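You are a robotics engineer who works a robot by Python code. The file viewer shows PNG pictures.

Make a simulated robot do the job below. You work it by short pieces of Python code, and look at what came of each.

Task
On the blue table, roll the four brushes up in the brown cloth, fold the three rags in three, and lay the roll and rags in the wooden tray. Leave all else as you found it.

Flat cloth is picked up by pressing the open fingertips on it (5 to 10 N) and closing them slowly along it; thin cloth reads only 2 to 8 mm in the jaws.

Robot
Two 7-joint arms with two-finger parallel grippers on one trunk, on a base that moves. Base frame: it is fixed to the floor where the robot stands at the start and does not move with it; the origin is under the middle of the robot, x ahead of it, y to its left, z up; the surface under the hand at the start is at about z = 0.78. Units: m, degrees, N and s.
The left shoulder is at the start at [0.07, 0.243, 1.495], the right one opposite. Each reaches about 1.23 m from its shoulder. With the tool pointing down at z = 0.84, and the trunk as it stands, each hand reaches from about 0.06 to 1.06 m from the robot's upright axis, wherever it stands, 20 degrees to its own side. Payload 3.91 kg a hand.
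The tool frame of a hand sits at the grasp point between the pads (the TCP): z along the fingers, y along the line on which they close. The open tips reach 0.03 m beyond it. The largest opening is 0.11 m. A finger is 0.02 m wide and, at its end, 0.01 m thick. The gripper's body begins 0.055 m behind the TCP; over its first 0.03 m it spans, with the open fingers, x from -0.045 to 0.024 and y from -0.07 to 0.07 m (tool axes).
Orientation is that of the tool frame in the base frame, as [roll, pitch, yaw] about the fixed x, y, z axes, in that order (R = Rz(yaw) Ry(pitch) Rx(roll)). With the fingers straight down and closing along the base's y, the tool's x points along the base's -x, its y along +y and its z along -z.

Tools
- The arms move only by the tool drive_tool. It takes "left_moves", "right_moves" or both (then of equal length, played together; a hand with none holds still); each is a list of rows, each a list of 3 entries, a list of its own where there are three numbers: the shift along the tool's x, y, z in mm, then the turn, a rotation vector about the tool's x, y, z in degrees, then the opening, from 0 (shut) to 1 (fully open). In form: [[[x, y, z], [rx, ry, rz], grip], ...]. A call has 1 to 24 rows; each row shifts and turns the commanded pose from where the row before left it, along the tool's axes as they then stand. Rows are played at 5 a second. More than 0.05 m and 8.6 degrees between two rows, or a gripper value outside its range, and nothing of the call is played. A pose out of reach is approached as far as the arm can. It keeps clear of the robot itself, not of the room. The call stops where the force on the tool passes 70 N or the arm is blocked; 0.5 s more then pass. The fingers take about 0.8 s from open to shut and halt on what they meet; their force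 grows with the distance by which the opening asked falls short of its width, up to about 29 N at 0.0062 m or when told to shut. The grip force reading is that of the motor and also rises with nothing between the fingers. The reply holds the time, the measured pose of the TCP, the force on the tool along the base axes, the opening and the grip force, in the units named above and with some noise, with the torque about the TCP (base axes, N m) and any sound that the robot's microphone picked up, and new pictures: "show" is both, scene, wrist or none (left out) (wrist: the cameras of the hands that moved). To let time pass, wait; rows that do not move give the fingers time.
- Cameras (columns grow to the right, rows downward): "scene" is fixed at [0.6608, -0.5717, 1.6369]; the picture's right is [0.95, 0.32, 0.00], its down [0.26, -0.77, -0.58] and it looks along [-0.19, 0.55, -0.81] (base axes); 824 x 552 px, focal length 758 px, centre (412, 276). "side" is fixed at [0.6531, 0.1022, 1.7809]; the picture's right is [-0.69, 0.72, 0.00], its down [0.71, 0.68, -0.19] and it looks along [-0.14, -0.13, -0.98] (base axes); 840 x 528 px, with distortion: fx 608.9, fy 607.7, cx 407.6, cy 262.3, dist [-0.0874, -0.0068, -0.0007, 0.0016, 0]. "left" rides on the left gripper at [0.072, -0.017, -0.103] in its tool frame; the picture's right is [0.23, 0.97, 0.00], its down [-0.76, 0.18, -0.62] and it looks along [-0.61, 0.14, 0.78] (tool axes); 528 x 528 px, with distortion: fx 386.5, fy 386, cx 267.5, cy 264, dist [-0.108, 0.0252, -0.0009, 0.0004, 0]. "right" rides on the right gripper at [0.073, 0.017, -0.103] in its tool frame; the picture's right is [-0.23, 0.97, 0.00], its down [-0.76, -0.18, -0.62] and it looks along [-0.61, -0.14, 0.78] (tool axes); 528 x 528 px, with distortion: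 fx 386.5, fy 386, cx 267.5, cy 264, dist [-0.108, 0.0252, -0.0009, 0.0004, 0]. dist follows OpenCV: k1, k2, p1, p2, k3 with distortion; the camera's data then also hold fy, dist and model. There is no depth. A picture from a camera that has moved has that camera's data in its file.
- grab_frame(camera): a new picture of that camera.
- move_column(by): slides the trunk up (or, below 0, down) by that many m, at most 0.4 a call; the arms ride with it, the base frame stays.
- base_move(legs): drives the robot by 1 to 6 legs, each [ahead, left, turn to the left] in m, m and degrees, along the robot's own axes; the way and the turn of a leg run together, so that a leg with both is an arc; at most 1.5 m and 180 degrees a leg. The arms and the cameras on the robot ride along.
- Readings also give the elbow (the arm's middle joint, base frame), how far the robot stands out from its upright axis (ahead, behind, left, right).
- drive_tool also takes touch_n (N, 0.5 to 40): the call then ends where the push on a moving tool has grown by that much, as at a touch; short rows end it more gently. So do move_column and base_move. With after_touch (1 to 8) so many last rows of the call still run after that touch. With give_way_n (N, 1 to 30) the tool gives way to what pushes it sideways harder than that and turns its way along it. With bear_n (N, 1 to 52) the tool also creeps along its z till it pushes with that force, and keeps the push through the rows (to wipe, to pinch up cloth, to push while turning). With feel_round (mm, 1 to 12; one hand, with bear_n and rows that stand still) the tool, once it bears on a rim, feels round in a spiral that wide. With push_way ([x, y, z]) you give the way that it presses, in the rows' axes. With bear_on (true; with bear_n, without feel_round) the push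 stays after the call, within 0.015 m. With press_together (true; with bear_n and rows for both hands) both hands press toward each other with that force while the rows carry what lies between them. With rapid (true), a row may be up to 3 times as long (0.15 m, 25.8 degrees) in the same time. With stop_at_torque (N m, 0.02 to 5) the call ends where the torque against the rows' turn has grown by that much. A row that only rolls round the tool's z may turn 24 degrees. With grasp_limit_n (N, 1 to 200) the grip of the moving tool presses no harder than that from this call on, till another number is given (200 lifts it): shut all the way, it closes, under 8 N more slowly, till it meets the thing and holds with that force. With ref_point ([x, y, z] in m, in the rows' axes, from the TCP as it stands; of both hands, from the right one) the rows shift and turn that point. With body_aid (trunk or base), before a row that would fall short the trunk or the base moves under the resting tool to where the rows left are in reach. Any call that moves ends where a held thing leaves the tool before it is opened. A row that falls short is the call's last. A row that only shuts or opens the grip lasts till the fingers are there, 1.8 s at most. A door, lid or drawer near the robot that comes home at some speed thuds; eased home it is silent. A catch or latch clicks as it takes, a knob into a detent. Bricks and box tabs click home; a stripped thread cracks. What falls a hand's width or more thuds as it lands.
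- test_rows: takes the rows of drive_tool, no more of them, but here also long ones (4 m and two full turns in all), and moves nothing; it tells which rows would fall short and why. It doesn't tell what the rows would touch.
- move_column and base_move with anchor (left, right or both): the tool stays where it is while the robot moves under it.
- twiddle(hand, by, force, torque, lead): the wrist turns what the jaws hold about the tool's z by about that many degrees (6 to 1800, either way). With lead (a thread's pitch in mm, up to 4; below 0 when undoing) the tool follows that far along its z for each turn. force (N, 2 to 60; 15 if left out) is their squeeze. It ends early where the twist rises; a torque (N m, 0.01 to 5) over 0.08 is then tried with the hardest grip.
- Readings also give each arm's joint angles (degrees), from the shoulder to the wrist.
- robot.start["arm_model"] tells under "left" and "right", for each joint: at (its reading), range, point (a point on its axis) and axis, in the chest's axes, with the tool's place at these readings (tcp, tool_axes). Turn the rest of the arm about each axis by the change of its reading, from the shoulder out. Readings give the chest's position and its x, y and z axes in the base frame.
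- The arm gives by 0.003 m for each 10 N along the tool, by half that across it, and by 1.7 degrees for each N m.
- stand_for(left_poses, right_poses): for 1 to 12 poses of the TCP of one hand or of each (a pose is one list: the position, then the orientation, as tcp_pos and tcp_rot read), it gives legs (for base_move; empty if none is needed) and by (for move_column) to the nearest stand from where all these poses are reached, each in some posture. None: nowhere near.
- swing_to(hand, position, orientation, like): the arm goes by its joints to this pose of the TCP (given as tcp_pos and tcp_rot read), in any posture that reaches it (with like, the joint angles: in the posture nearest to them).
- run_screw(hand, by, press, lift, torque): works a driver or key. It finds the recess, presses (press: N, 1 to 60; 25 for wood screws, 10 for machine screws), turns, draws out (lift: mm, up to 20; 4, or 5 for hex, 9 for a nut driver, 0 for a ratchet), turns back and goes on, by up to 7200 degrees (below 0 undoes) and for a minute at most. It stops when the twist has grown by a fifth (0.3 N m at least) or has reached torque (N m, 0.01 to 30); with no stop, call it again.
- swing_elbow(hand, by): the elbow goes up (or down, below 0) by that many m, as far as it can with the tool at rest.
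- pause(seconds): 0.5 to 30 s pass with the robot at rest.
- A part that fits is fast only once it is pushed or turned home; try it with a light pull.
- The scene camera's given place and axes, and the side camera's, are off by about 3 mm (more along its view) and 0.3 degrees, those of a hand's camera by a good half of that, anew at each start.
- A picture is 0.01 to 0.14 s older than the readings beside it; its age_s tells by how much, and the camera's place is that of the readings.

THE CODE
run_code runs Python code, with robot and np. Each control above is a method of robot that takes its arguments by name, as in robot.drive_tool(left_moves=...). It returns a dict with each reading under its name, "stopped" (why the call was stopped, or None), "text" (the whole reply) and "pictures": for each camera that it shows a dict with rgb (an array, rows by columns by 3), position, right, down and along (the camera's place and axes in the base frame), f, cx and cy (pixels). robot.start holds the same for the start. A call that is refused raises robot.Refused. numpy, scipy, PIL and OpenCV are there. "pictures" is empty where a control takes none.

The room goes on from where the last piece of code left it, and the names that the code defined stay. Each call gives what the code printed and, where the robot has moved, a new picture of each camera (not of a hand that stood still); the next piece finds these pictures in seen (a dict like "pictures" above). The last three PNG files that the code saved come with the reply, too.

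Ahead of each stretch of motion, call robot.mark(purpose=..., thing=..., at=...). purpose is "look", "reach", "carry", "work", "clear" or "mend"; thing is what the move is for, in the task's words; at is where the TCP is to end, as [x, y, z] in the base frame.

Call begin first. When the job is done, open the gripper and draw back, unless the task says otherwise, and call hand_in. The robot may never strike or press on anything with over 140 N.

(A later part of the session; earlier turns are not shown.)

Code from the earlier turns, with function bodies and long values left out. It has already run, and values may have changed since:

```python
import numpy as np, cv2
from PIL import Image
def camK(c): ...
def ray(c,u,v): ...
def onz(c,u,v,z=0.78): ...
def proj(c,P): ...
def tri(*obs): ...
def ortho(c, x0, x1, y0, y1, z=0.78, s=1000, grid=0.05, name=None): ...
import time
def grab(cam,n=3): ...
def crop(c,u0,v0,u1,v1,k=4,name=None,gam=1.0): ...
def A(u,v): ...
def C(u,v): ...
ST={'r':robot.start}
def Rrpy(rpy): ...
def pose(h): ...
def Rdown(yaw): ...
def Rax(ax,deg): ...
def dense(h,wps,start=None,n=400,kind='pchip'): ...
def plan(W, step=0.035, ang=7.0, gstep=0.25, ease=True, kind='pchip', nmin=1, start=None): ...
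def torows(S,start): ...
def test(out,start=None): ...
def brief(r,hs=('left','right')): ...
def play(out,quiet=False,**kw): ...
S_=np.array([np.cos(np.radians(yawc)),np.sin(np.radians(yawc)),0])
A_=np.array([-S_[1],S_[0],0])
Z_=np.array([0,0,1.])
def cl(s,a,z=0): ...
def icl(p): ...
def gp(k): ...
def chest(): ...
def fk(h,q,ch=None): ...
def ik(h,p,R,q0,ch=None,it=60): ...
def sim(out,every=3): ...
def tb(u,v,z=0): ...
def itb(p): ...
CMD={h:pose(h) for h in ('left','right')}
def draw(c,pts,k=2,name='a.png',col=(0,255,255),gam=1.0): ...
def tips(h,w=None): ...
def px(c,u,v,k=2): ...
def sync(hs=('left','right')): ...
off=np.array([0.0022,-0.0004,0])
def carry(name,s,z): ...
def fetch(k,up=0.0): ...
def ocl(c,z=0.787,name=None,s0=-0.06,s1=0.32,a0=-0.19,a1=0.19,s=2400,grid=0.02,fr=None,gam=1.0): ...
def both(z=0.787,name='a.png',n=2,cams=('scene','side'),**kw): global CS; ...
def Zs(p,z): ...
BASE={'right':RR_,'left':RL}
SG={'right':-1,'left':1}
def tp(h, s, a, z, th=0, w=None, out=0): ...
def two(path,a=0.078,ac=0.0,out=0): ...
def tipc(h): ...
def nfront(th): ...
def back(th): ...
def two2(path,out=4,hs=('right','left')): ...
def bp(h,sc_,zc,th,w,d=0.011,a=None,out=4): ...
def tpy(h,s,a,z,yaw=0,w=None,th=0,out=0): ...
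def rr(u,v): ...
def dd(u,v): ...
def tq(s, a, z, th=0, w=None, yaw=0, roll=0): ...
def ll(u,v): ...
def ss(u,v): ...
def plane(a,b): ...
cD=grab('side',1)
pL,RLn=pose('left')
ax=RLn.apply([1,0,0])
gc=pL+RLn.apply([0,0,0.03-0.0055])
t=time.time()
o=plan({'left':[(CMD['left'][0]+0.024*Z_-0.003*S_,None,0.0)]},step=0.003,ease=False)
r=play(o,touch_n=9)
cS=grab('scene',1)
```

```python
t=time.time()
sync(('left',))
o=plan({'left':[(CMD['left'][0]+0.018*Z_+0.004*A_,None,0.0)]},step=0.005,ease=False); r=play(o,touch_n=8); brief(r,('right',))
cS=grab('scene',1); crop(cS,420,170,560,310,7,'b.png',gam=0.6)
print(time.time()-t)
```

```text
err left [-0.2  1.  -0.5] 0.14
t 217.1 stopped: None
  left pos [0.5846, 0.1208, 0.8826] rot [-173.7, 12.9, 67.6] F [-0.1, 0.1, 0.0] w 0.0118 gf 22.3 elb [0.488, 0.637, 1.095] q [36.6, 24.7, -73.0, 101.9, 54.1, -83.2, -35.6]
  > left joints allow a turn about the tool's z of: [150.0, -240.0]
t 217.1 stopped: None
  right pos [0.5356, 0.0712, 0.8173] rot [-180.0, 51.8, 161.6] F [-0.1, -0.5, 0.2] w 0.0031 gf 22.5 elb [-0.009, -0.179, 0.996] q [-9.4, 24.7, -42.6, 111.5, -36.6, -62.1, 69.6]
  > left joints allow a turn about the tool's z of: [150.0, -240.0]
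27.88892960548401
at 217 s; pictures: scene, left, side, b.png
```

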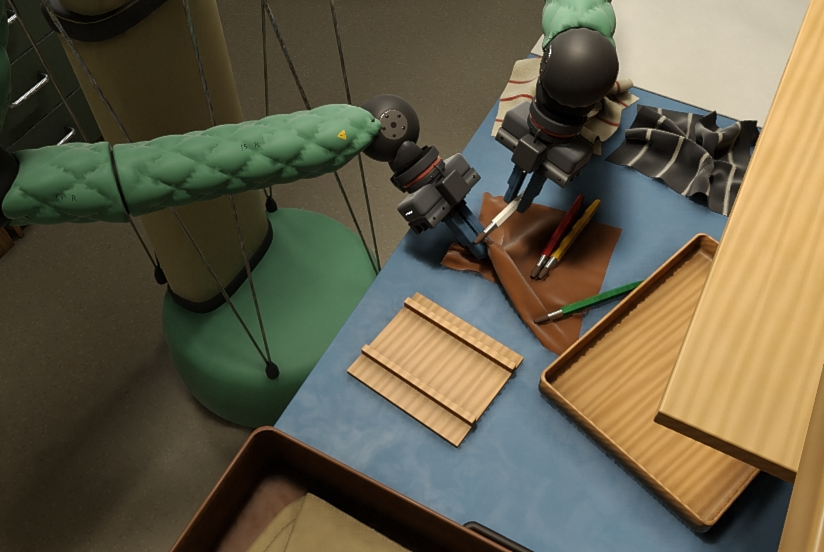

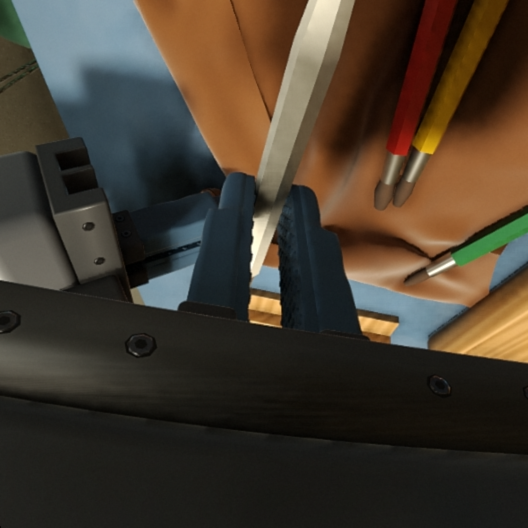

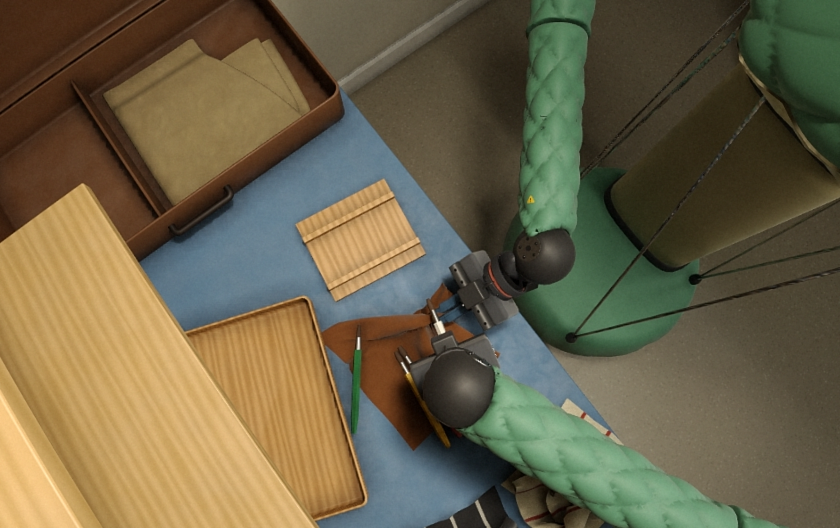

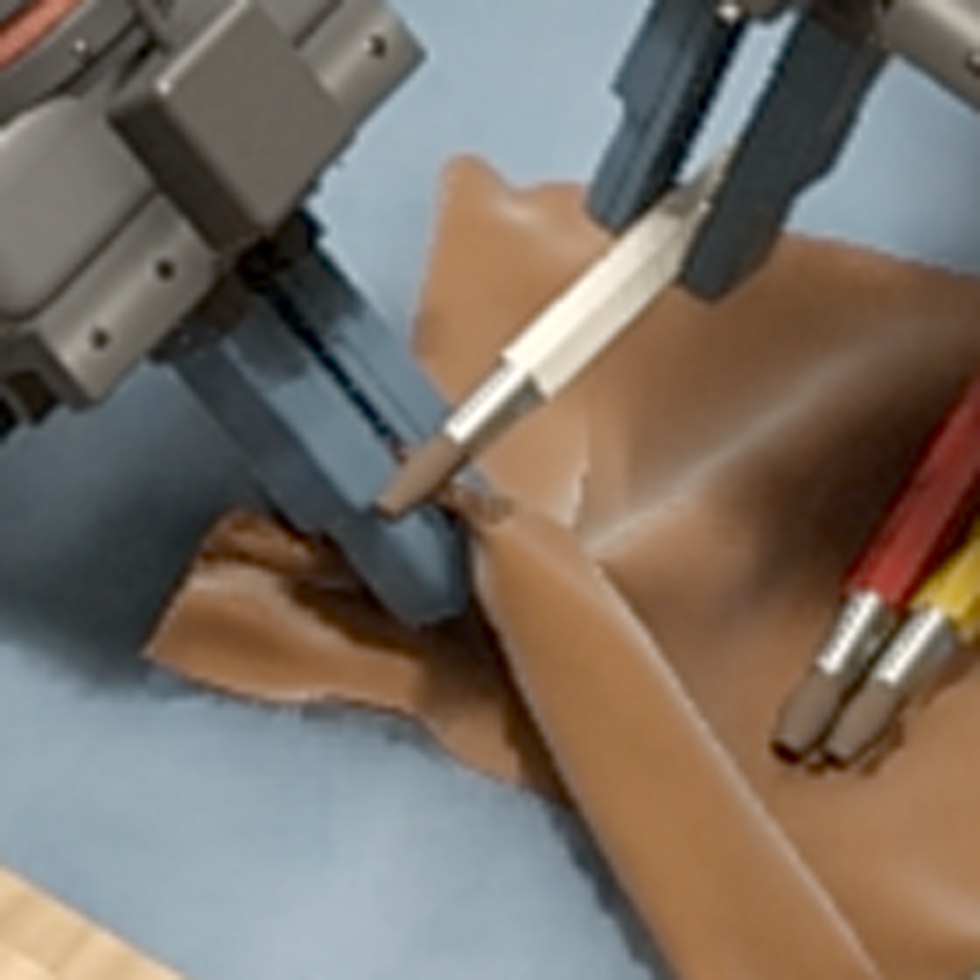

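```python
cD=grab('side',1); cL=grab('left',1)
def ss(u,v): return (cS,420+(u+.5)/7-.5,170+(v+.5)/7-.5)
crop(cD,400,280,480,360,10,'a.png',gam=0.6)
pL,RLn=pose('left'); ax=RLn.apply([1,0,0]); ny=RLn.apply([0,1,0])
def onplane(a,p0,n):
    p,r=ray(*a); return p+r*((p0-p)@n)/(r@n)
for n,a in [('sh',(cL,257,276)),('near end',(cL,331,5))]: print(n,RLn.inv().apply(onplane(a,pL,ny)-pL).round(4))
for n,a in [('sh',ss(525,375)),('tip',ss(385,510))]: print(n,RLn.inv().apply(onplane(a,pL,ny)-pL).round(4))
Image.fromarray(np.hstack([ocl(c,0.805,s0=0.1,s1=0.4,a0=-0.26,a1=0.1,s=2300,grid=0.01,gam=0.6) for c in (cD,cS)])).save('b.png')
print(icl(gp('wht')+off), icl(np.array([0.6825,-0.1137,0.8046])))
```

```text
sh [-0.0113 -0.     -0.0019]
near end [ 0.0701 -0.      0.0022]
sh [-0.0524  0.      0.0339]
tip [-0.0909  0.      0.0465]
[ 0.1652 -0.2228  0.0287] [ 0.2411 -0.1893  0.0246]
at 217 s; pictures: a.png, b.png
```

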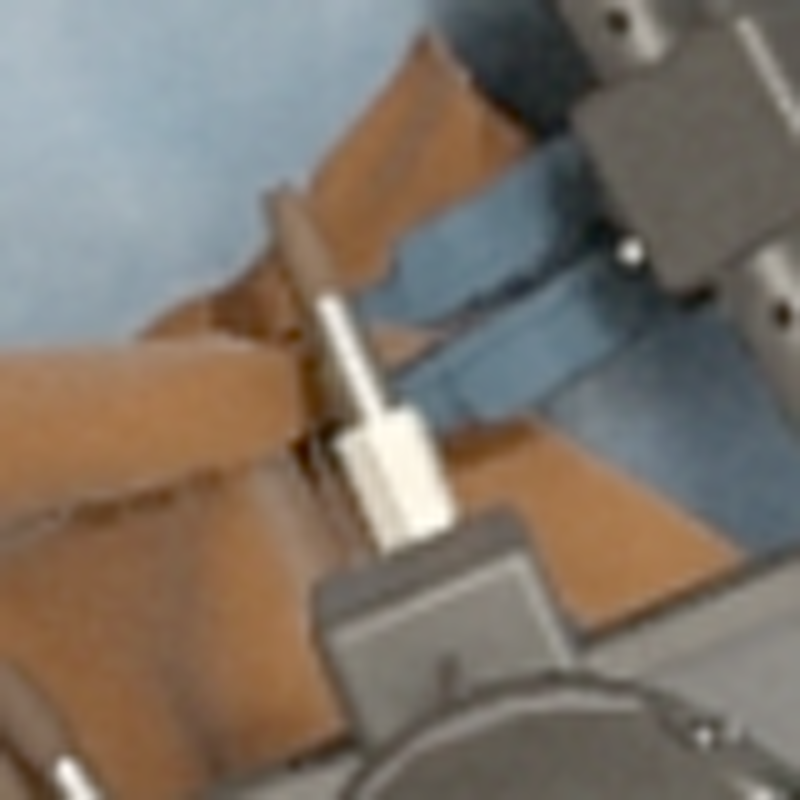

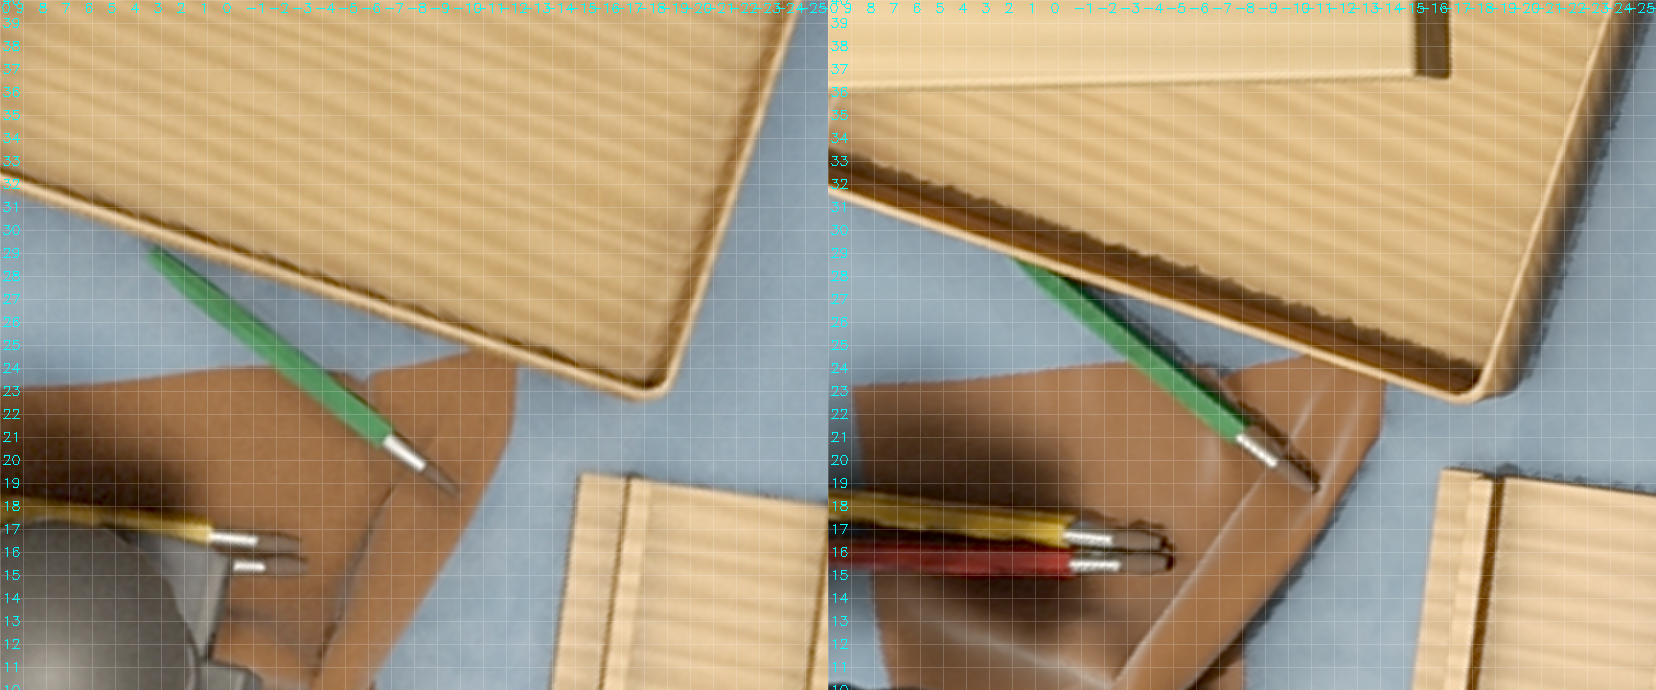

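```python
import inspect
both(0.787,'a.png',s0=-0.08,s1=0.36,a0=-0.34,a1=0.2,s=1600)
Image.fromarray(CS['scene']['rgb']).save('b.png'); Image.fromarray(CS['side']['rgb']).save('c.png')
brief(ST['r'])
print(off)
```

```text
t 217.1 stopped: None
  left pos [0.5846, 0.1208, 0.8826] rot [-173.7, 12.9, 67.6] F [-0.1, 0.1, 0.0] w 0.0118 gf 22.3 elb [0.488, 0.637, 1.095] q [36.6, 24.7, -73.0, 101.9, 54.1, -83.2, -35.6]
  right pos [0.5356, 0.0712, 0.8173] rot [-180.0, 51.8, 161.6] F [-0.1, -0.5, 0.2] w 0.0031 gf 22.5 elb [-0.009, -0.179, 0.996] q [-9.4, 24.7, -42.6, 111.5, -36.6, -62.1, 69.6]
  > left joints allow a turn about the tool's z of: [150.0, -240.0]
[ 0.0022 -0.0004  0.    ]
at 217 s; pictures: a.png, b.png, c.png
```

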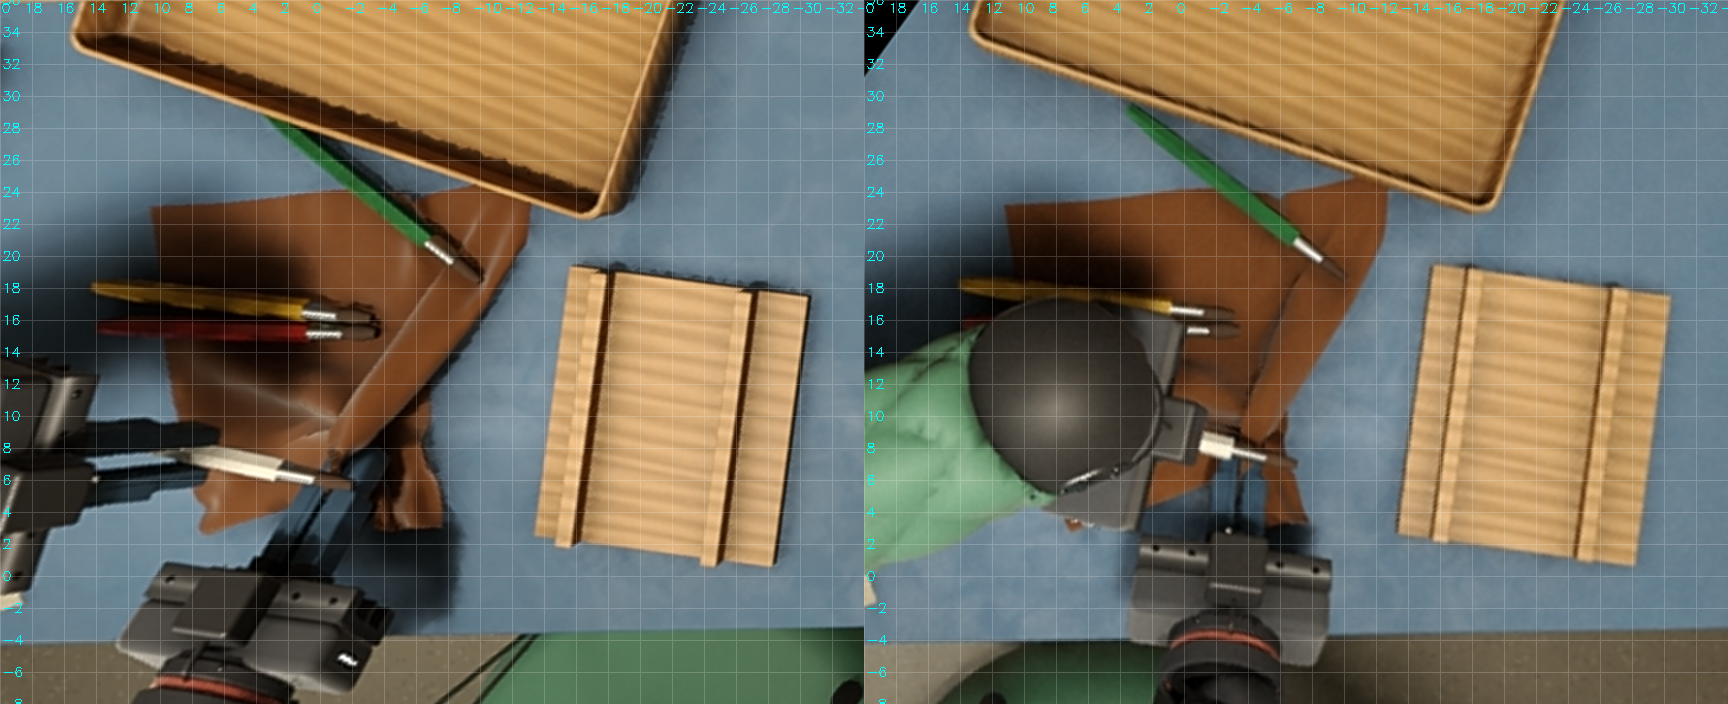

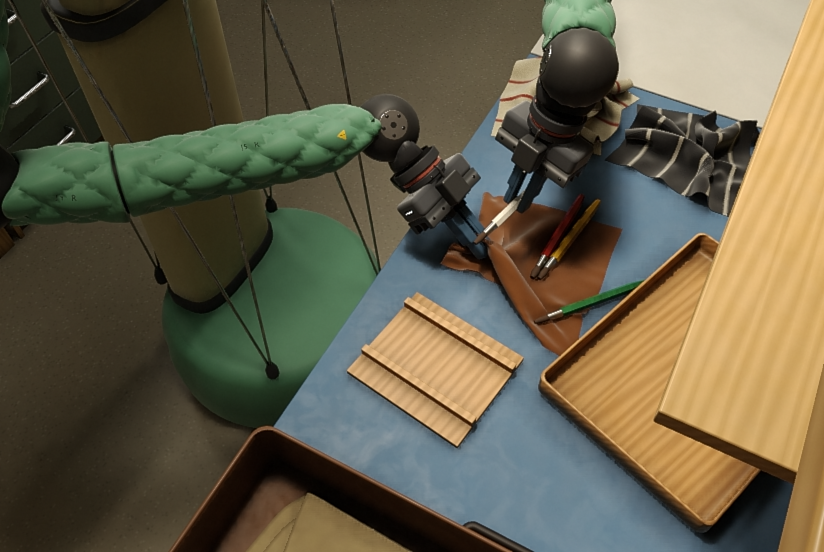

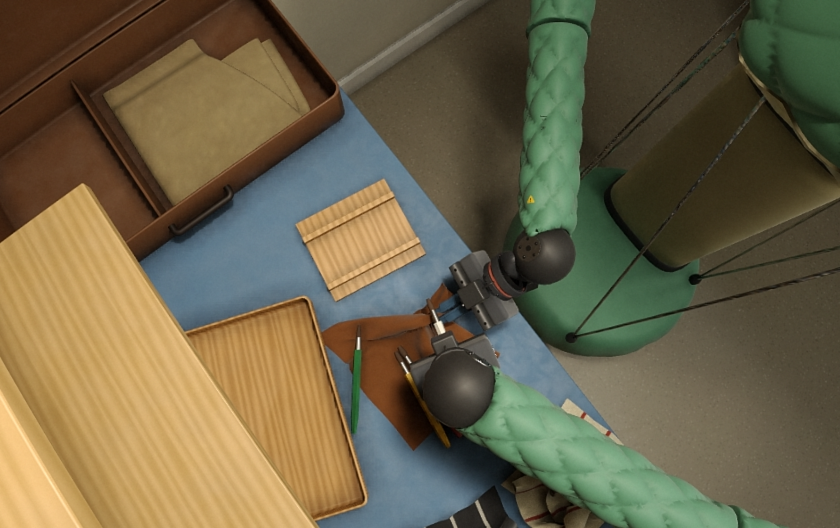

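```python
Lc=grab('left',2)
p,R=pose('left')
pts=[p+R.apply(v) for v in ([-0.052,0,0.034],[-0.091,0,0.0465],[0,0,0.0173],[0.075,0,-0.0067])]
def mk(c,pts,box,k):
    im=crop(c,*box,k=k).copy()
    for q in proj(c,np.array(pts)):
        cv2.circle(im,(int((q[0]-box[0]+.5)*k),int((q[1]-box[1]+.5)*k)),4,(255,0,255),1)
    return im
a=mk(CS['scene'],pts,(440,130,600,290),5); b=mk(CS['side'],pts,(370,250,530,410),5); c=cv2.resize(mk(Lc,pts,(0,0,528,528),2),(800,800))
Image.fromarray(np.hstack([a,b,c])).save('a.png')
print([icl(q) for q in pts])
```

```text
[array([ 0.0868, -0.0325,  0.0813]), array([ 0.0769, -0.0721,  0.0779]), array([0.0999, 0.0203, 0.0858]), array([0.1187, 0.0965, 0.0923])]
at 217 s; pictures: none, as the robot has not moved
```

```python
import os
print(os.getcwd(), os.listdir('.')[:20])
Image.fromarray(np.hstack([a,b,c])).save('w1.png')
```

```text
/workdir/runs/start0 ['o3.png', 'now.json', '.link', '.new', 'a.png', '.mark', 'c.png', 'side0.png', '.shown', 'o1.png', 'scene0.png', 'printed.txt', 'o2.png', 'pics', 'b.png']
at 217 s; pictures: none, as the robot has not moved
```

View /workdir/runs/start0/w1.png

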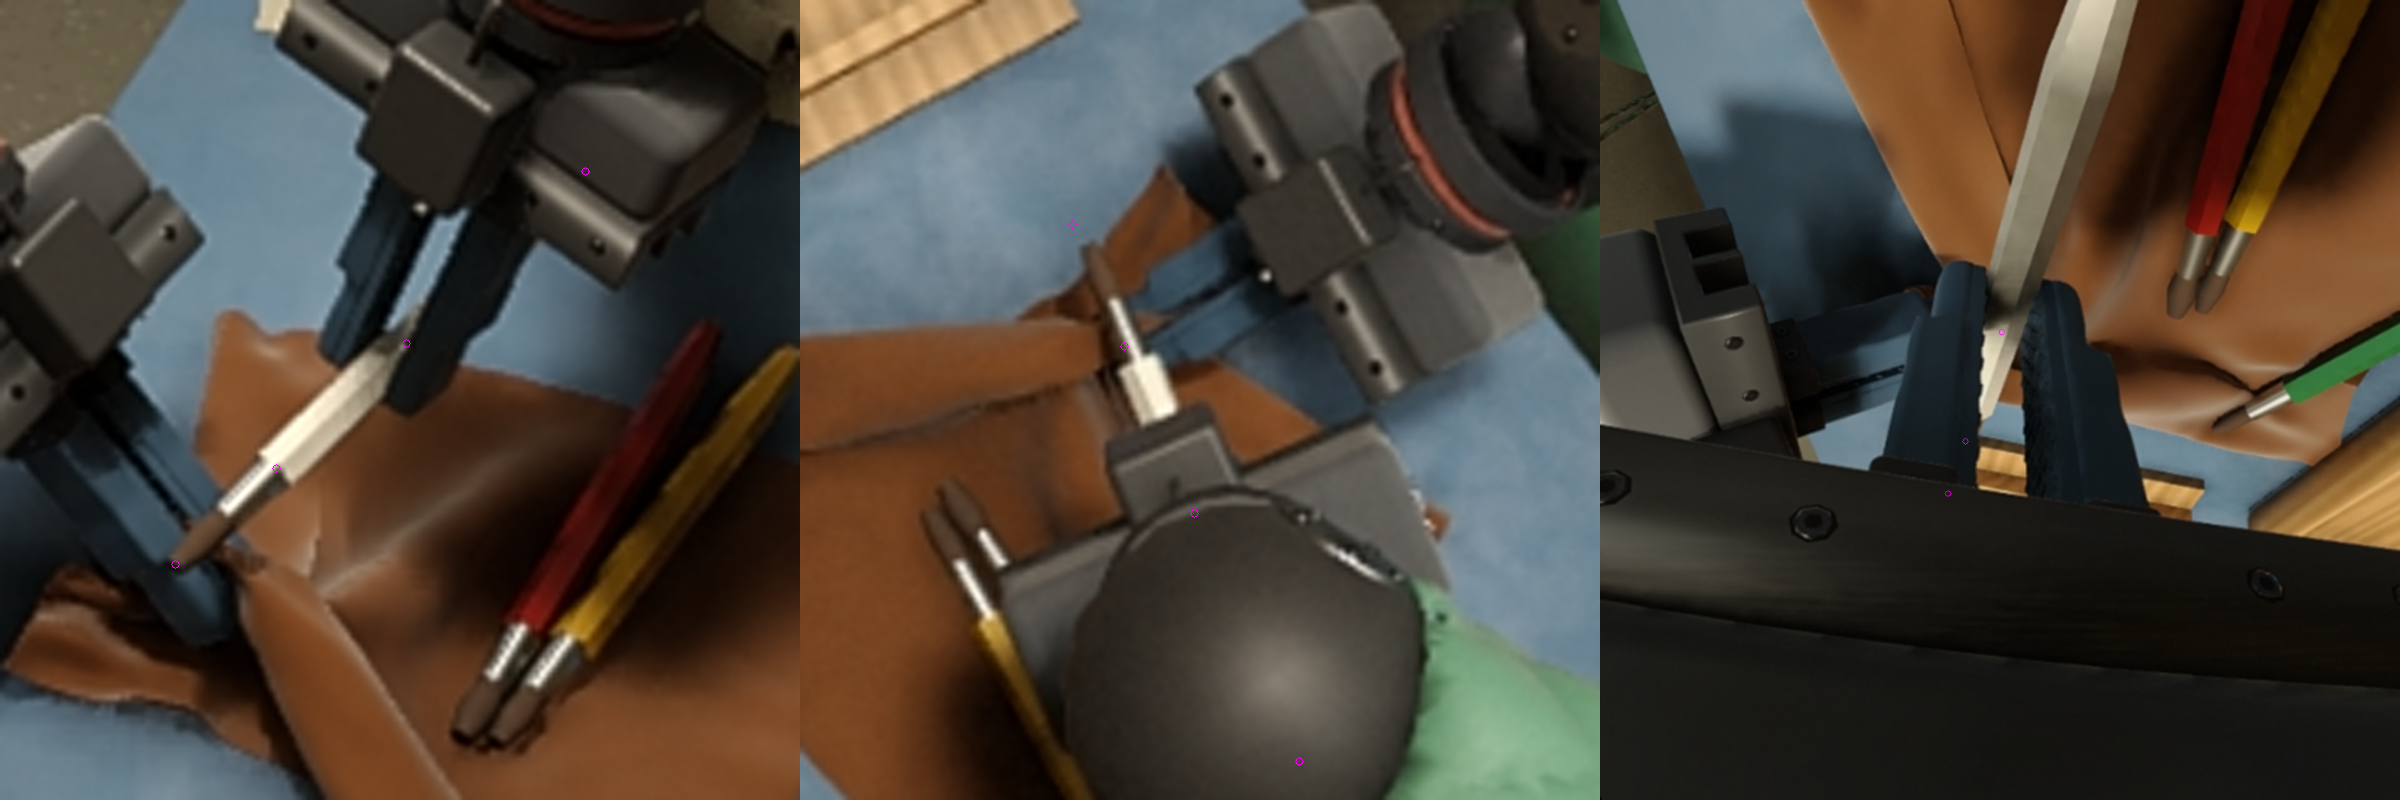

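```python
sync(('left',))
Rw=Rax(Z_,-7.6)*Rax(S_,-SG['left']*17)*BASE['left']
def wp(s,a,z): return cl(s,a,z)-Rw.apply([0,0,0.0173])
tg=wp(0.152,-0.221,0.0265)
out=plan({'left':[(wp(0.135,-0.08,0.088),Rw),(wp(0.152,-0.205,0.062),Rw),(wp(0.152,-0.221,0.034),Rw)]},step=0.035)
sim(out,4); test(out)
```

```text
left 0 elb [0.486 0.622 1.092] wr [0.62  0.141 1.067] q [ 37.  23. -73. 100.  54. -82. -35.] 0.0
left 4 elb [0.491 0.518 1.076] wr [0.616 0.033 1.064] q [ 37.  12. -73.  91.  48. -77. -31.] 0.0
left 8 elb [0.48  0.414 1.074] wr [ 0.609 -0.067  1.023] q [ 38.   1. -74.  76.  46. -73. -32.] 0.0
left 9 elb [0.476 0.408 1.073] wr [ 0.608 -0.071  1.012] q [ 37.   0. -75.  74.  45. -72. -33.] 0.0
every row is in reach
at 217 s; pictures: scene, side
```

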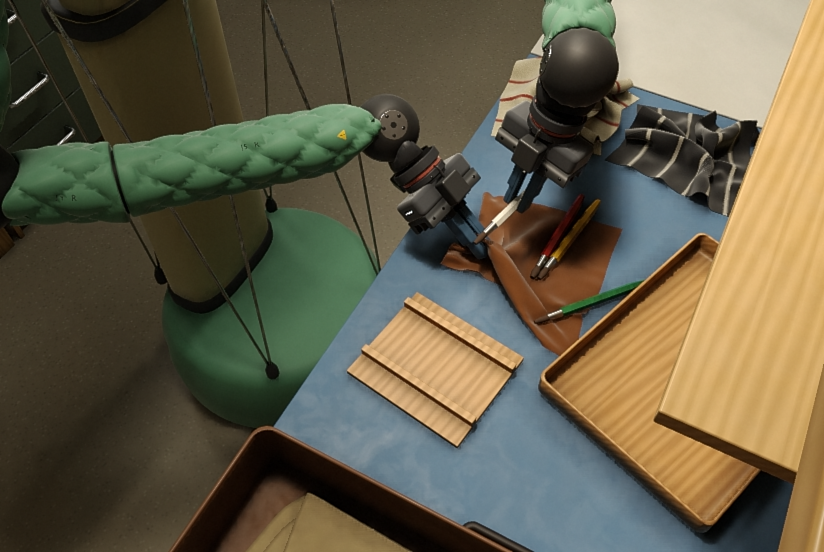

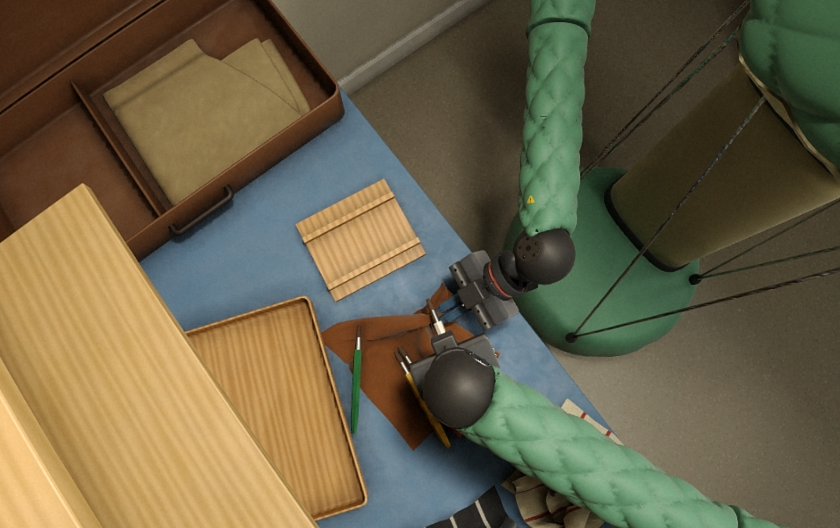

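```python
robot.mark(purpose='mend',thing='white brush',at=list(tg))
r=play(out)
r=play(plan({'left':[(wp(0.152,-0.221,0.0255),Rw)]},ease=False,nmin=4),touch_n=1.5)
print(icl(pose('left')[0]+pose('left')[1].apply([0,0,0.0173])))
```

```text
err left [ 0.3 -0.7  2.6] 0.36
t 219.3 stopped: None
  left pos [0.591, -0.1247, 0.8331] rot [179.8, 17.3, 71.9] F [1.1, 0.8, 6.6] w 0.012 gf 23.2 elb [0.477, 0.415, 1.069] q [37.1, 0.9, -74.5, 76.6, 44.4, -72.5, -31.7]
  > left joints allow a turn about the tool's z of: [160.0, -100.0]
  err left [ 0.8 -1.3 11.1] 0.32
t 220.2 stopped: stopped in row 2 (left hand): the force on the tool changed by as much as was asked; the commanded pose now lies on the row's line, as far along as the tool got
  left pos [0.5915, -0.1253, 0.8331] rot [179.9, 17.3, 71.9] F [-0.1, -0.4, 0.4] w 0.0118 gf 22.6 elb [0.477, 0.414, 1.069] q [37.1, 0.8, -74.5, 76.5, 44.4, -72.5, -31.7]
  > left joints allow a turn about the tool's z of: [160.0, -100.0]
  > stopped in row 2 (left hand): the force on the tool changed by as much as was asked; the commanded pose now lies on the row's line, as far along as the tool got
[ 0.1531 -0.2222  0.0366]
at 220 s; pictures: scene, left, side
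```

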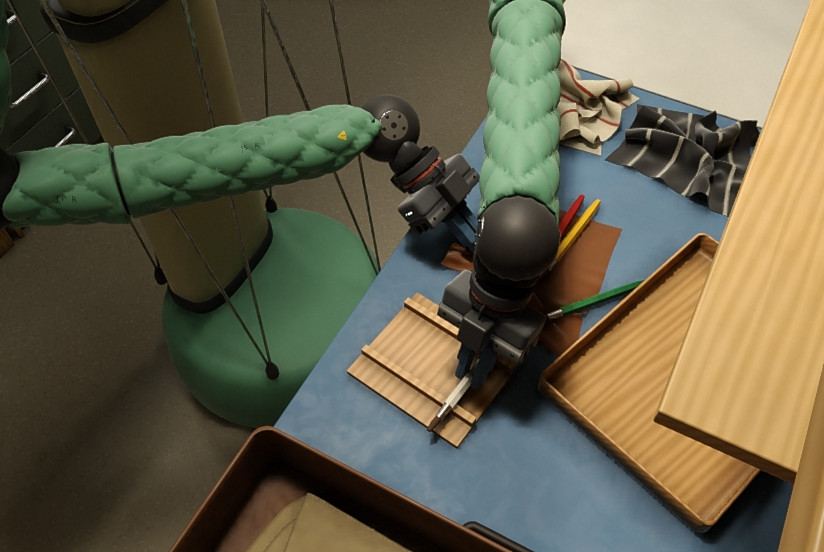

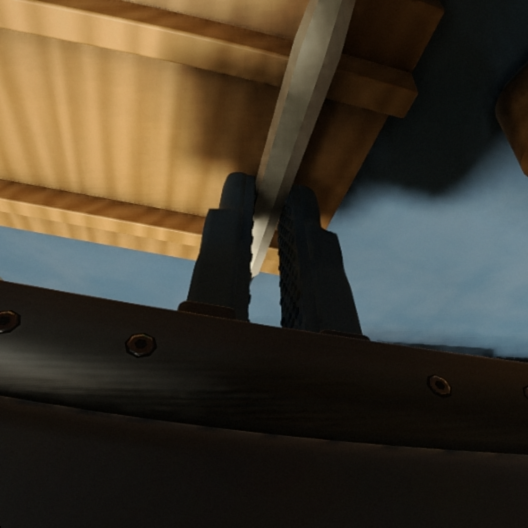

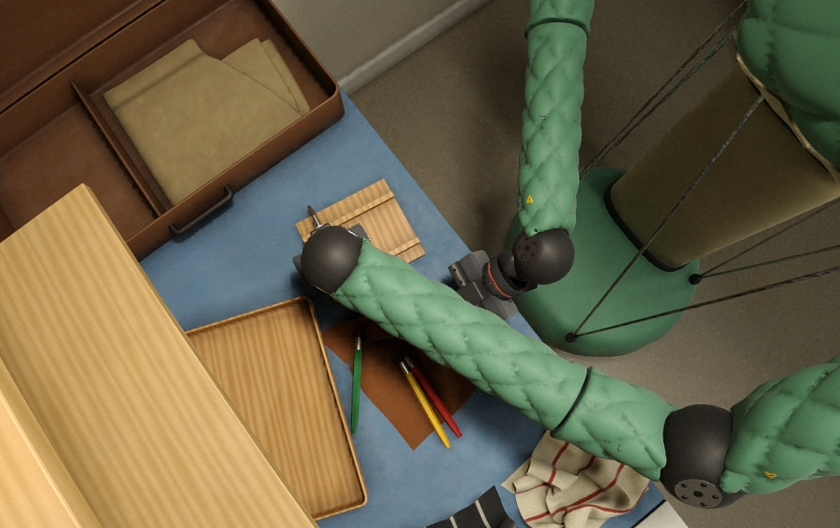

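```python
CS={k:grab(k,2) for k in('scene','side')}; Lc2=grab('left',2)
p,R=pose('left')
pts=[p+R.apply(v) for v in ([-0.049,0,0.033],[-0.088,0,0.0455],[0,0,0.0173],[0.075,0,-0.0067])]
a=mk(CS['scene'],pts,(400,330,520,450),5); b=mk(CS['side'],pts,(270,170,390,290),5); c=cv2.resize(mk(Lc2,pts,(0,0,528,528),2),(600,600))
Image.fromarray(np.hstack([a,b,c])).save('a.png')
```

```text
at 220 s; pictures: a.png
```

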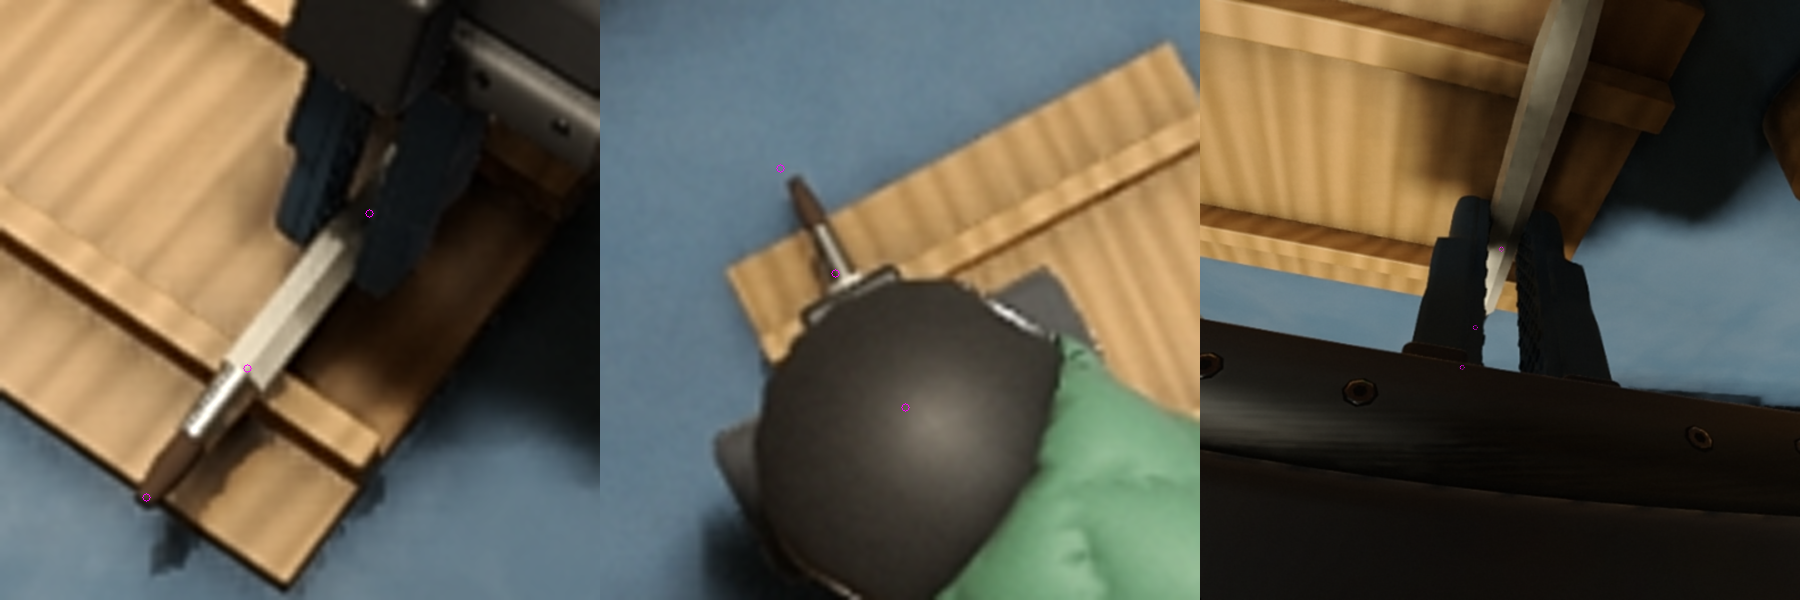

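```python
sync(('left',)); p0=CMD['left'][0].copy()
robot.mark(purpose='clear',thing='white brush',at=list(p0+[0,0,0.02]))
r=play(plan({'left':[(None,None,0.021)]},ease=False,nmin=3),quiet=True)
tgt=tpy('left',0.214,-0.152,0.015,yaw=-17,w=0.0,out=5)
robot.mark(purpose='mend',thing='wooden tray',at=list(tgt[0]))
out=plan({'left':[(p0+[0,0.002,0.022],None,0.021),tpy('left',0.195,-0.175,0.056,yaw=-14,w=0.004,out=9),tpy('left',0.213,-0.153,0.036,yaw=-17,w=0.0,out=5),tgt]},step=0.025)
r=play(out)
print(tipc('left'))
```

```text
err left [-0.9  0.9  0.2] 0.5
t 223.2 stopped: None
  left pos [0.6628, -0.0689, 0.8251] rot [-180.0, 4.6, 62.9] F [-0.1, 0.2, 0.0] w 0.0 gf 0.1 elb [0.52, 0.42, 1.105] q [43.1, 2.2, -77.7, 71.8, 45.5, -79.7, -41.6]
  > left joints allow a turn about the tool's z of: [140.0, -150.0]
[ 0.213  -0.1511  0.0152]
at 223 s; pictures: scene, left, side
```

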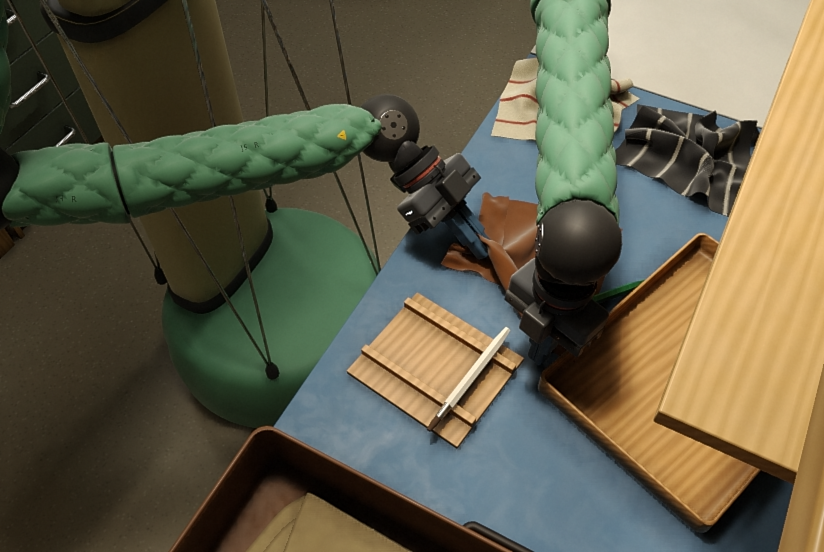

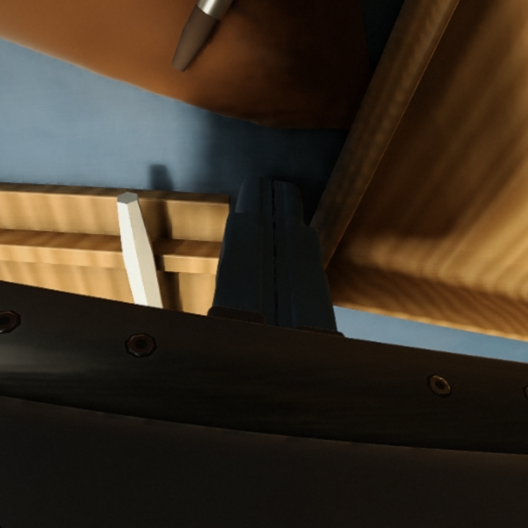

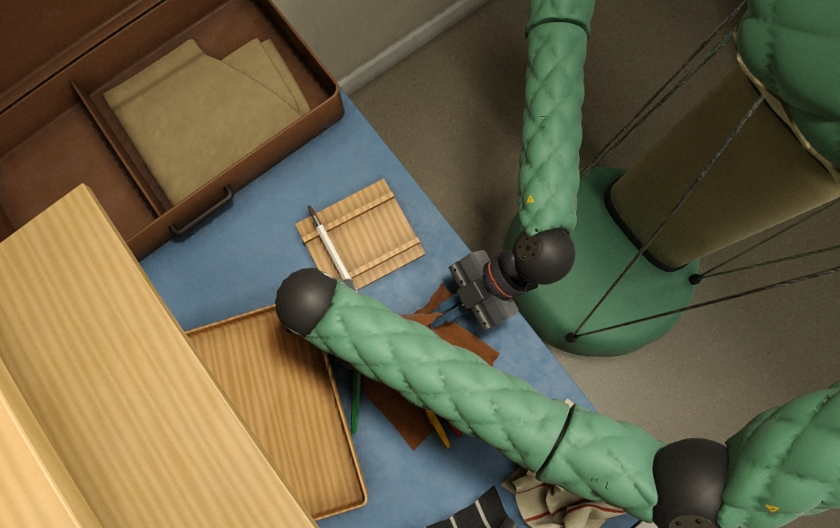

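```python
d=0.024
tgt=tpy('left',0.214+0.956*d,-0.152-0.292*d,0.015,yaw=-17,w=0.0,out=5)
robot.mark(purpose='mend',thing='wooden tray',at=list(tgt[0]))
r=play(plan({'left':[tgt]},ease=False,nmin=6),touch_n=9)
print(tipc('left'), r['right_contact_force'], r['right_grip_width'])
```

```text
err left [-0.4  1.3  0.4] 0.5
t 224.8 stopped: None
  left pos [0.6847, -0.0795, 0.8253] rot [-179.9, 4.6, 62.9] F [-0.8, 0.1, -0.1] w 0.0 gf 0.1 elb [0.525, 0.402, 1.113] q [44.2, 0.4, -77.0, 67.7, 46.3, -78.8, -43.8]
  > left joints allow a turn about the tool's z of: [140.0, -160.0]
[ 0.2364 -0.1575  0.0154] [0.4, -0.5, 0.4] 0.0031
at 225 s; pictures: scene, left, side
```

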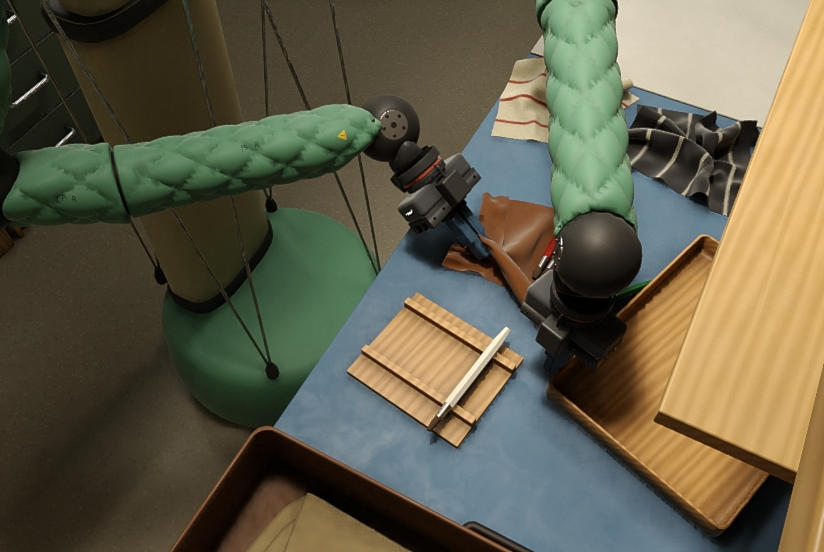

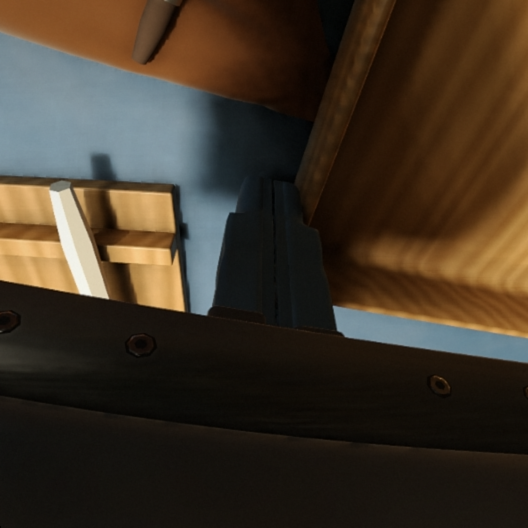

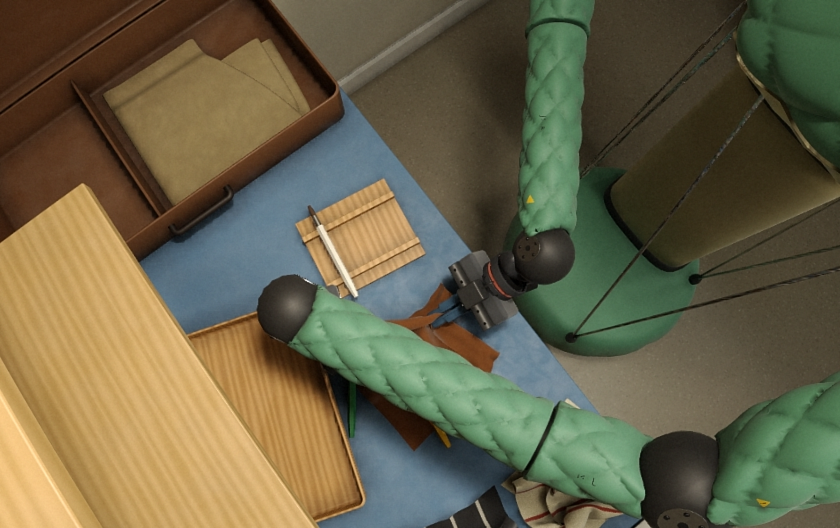

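```python
Lc=grab('left',2); crop(Lc,200,0,440,240,3,'a.png',gam=0.6)
sync(('right',)); p0=CMD['right'][0].copy()
tg=p0+(-0.020*S_+0.006*A_)+[0,0,0.003]
robot.mark(purpose='mend',thing='brown cloth',at=list(tg))
r=play(plan({'right':[(tg,None)]},ease=False,nmin=5),touch_n=8)
print(r['left_contact_force'])
Lc=grab('left',2); crop(Lc,200,0,440,240,3,'b.png',gam=0.6)
```

```text
err right [ 1.  -1.3 -0.2] 0.14
t 227.2 stopped: None
  right pos [0.5185, 0.0789, 0.8207] rot [179.9, 51.9, 161.5] F [4.4, -3.2, -1.1] w 0.0031 gf 21.5 elb [-0.023, -0.174, 0.996] q [-11.1, 24.4, -42.9, 112.9, -38.4, -62.9, 69.8]
  > right joints allow a turn about the tool's z of: [90.0, -320.0]
[-3.8, 2.5, 0.5]
at 228 s; pictures: scene, right, side, a.png, b.png
```

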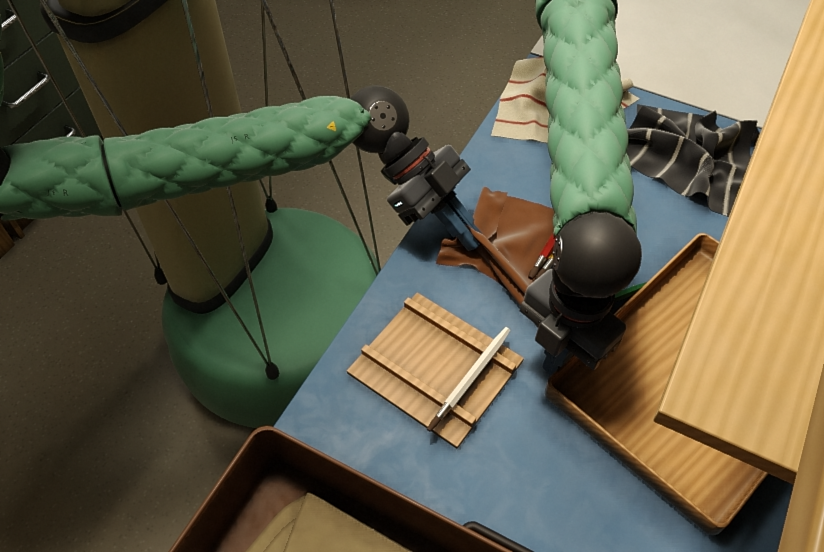

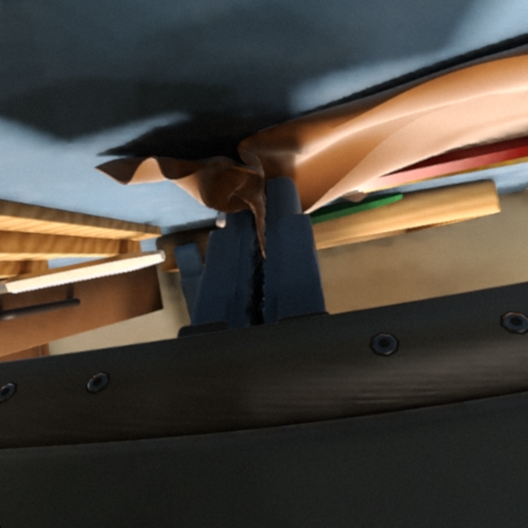

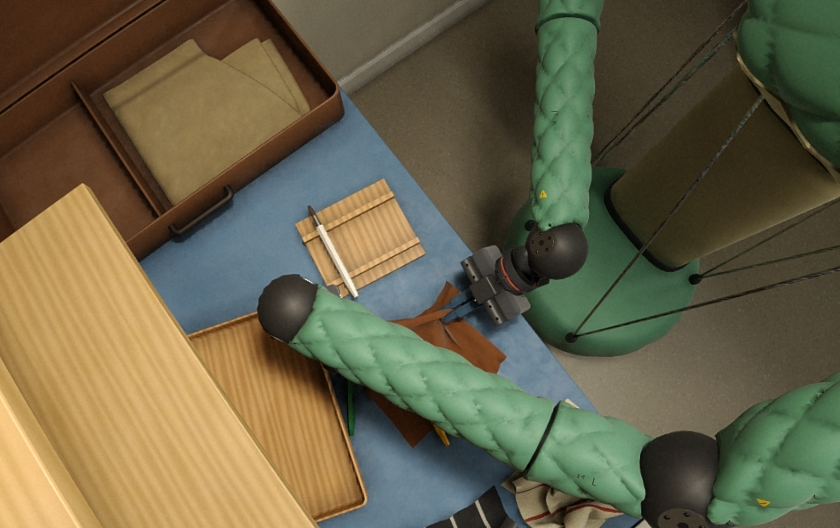

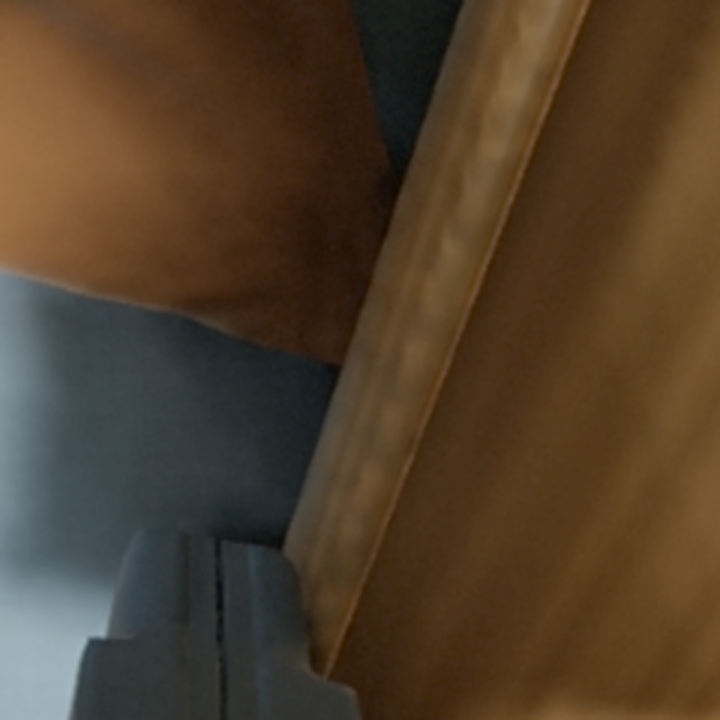

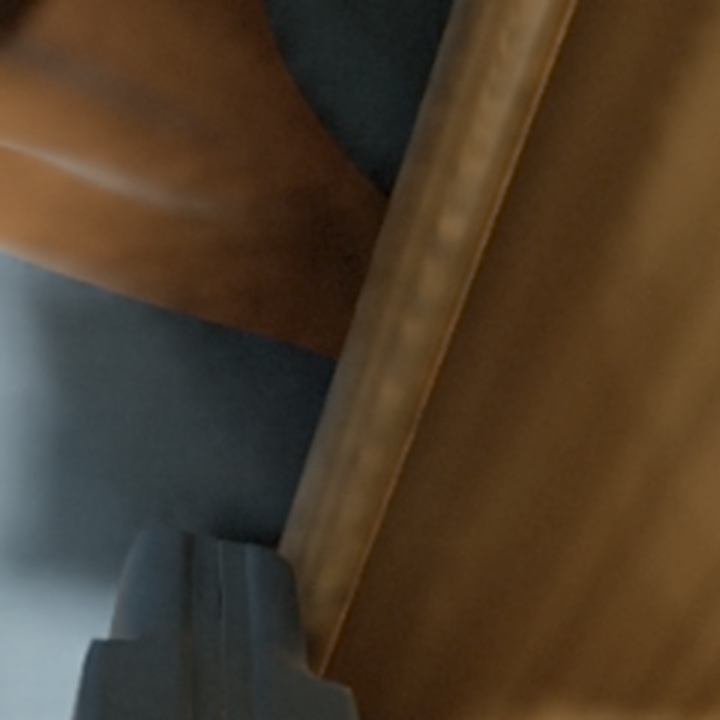

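```python
L=sorted(os.listdir('pics'),key=lambda f:os.path.getmtime('pics/'+f)); print(len(L),L[-30:], L[:6])
```

```text
950 ['277_side.json', '061_scene.png', '069_side.json', '001_scene.json', '142_side.png', '125_left.png', '259_scene.json', '246_left.png', '025_right.png', '168_right.png', '134_right.png', '377_scene.png', '305_right.png', '000_right.json', '203_left.png', '194_right.png', '043_scene.png', '000_side.png', '045_side.json', '364_side.json', '077_left.json', '019_scene.png', '141_side.json', '012_scene.json', '363_scene.json', '287_side.json', '241_side.png', '279_left.json', '061_left.png', '344_right.json'] ['001_scene.png', '124_side.json', '312_left.png', '183_side.png', '090_right.png', '014_left.png']
at 228 s; pictures: none, as the robot has not moved
```

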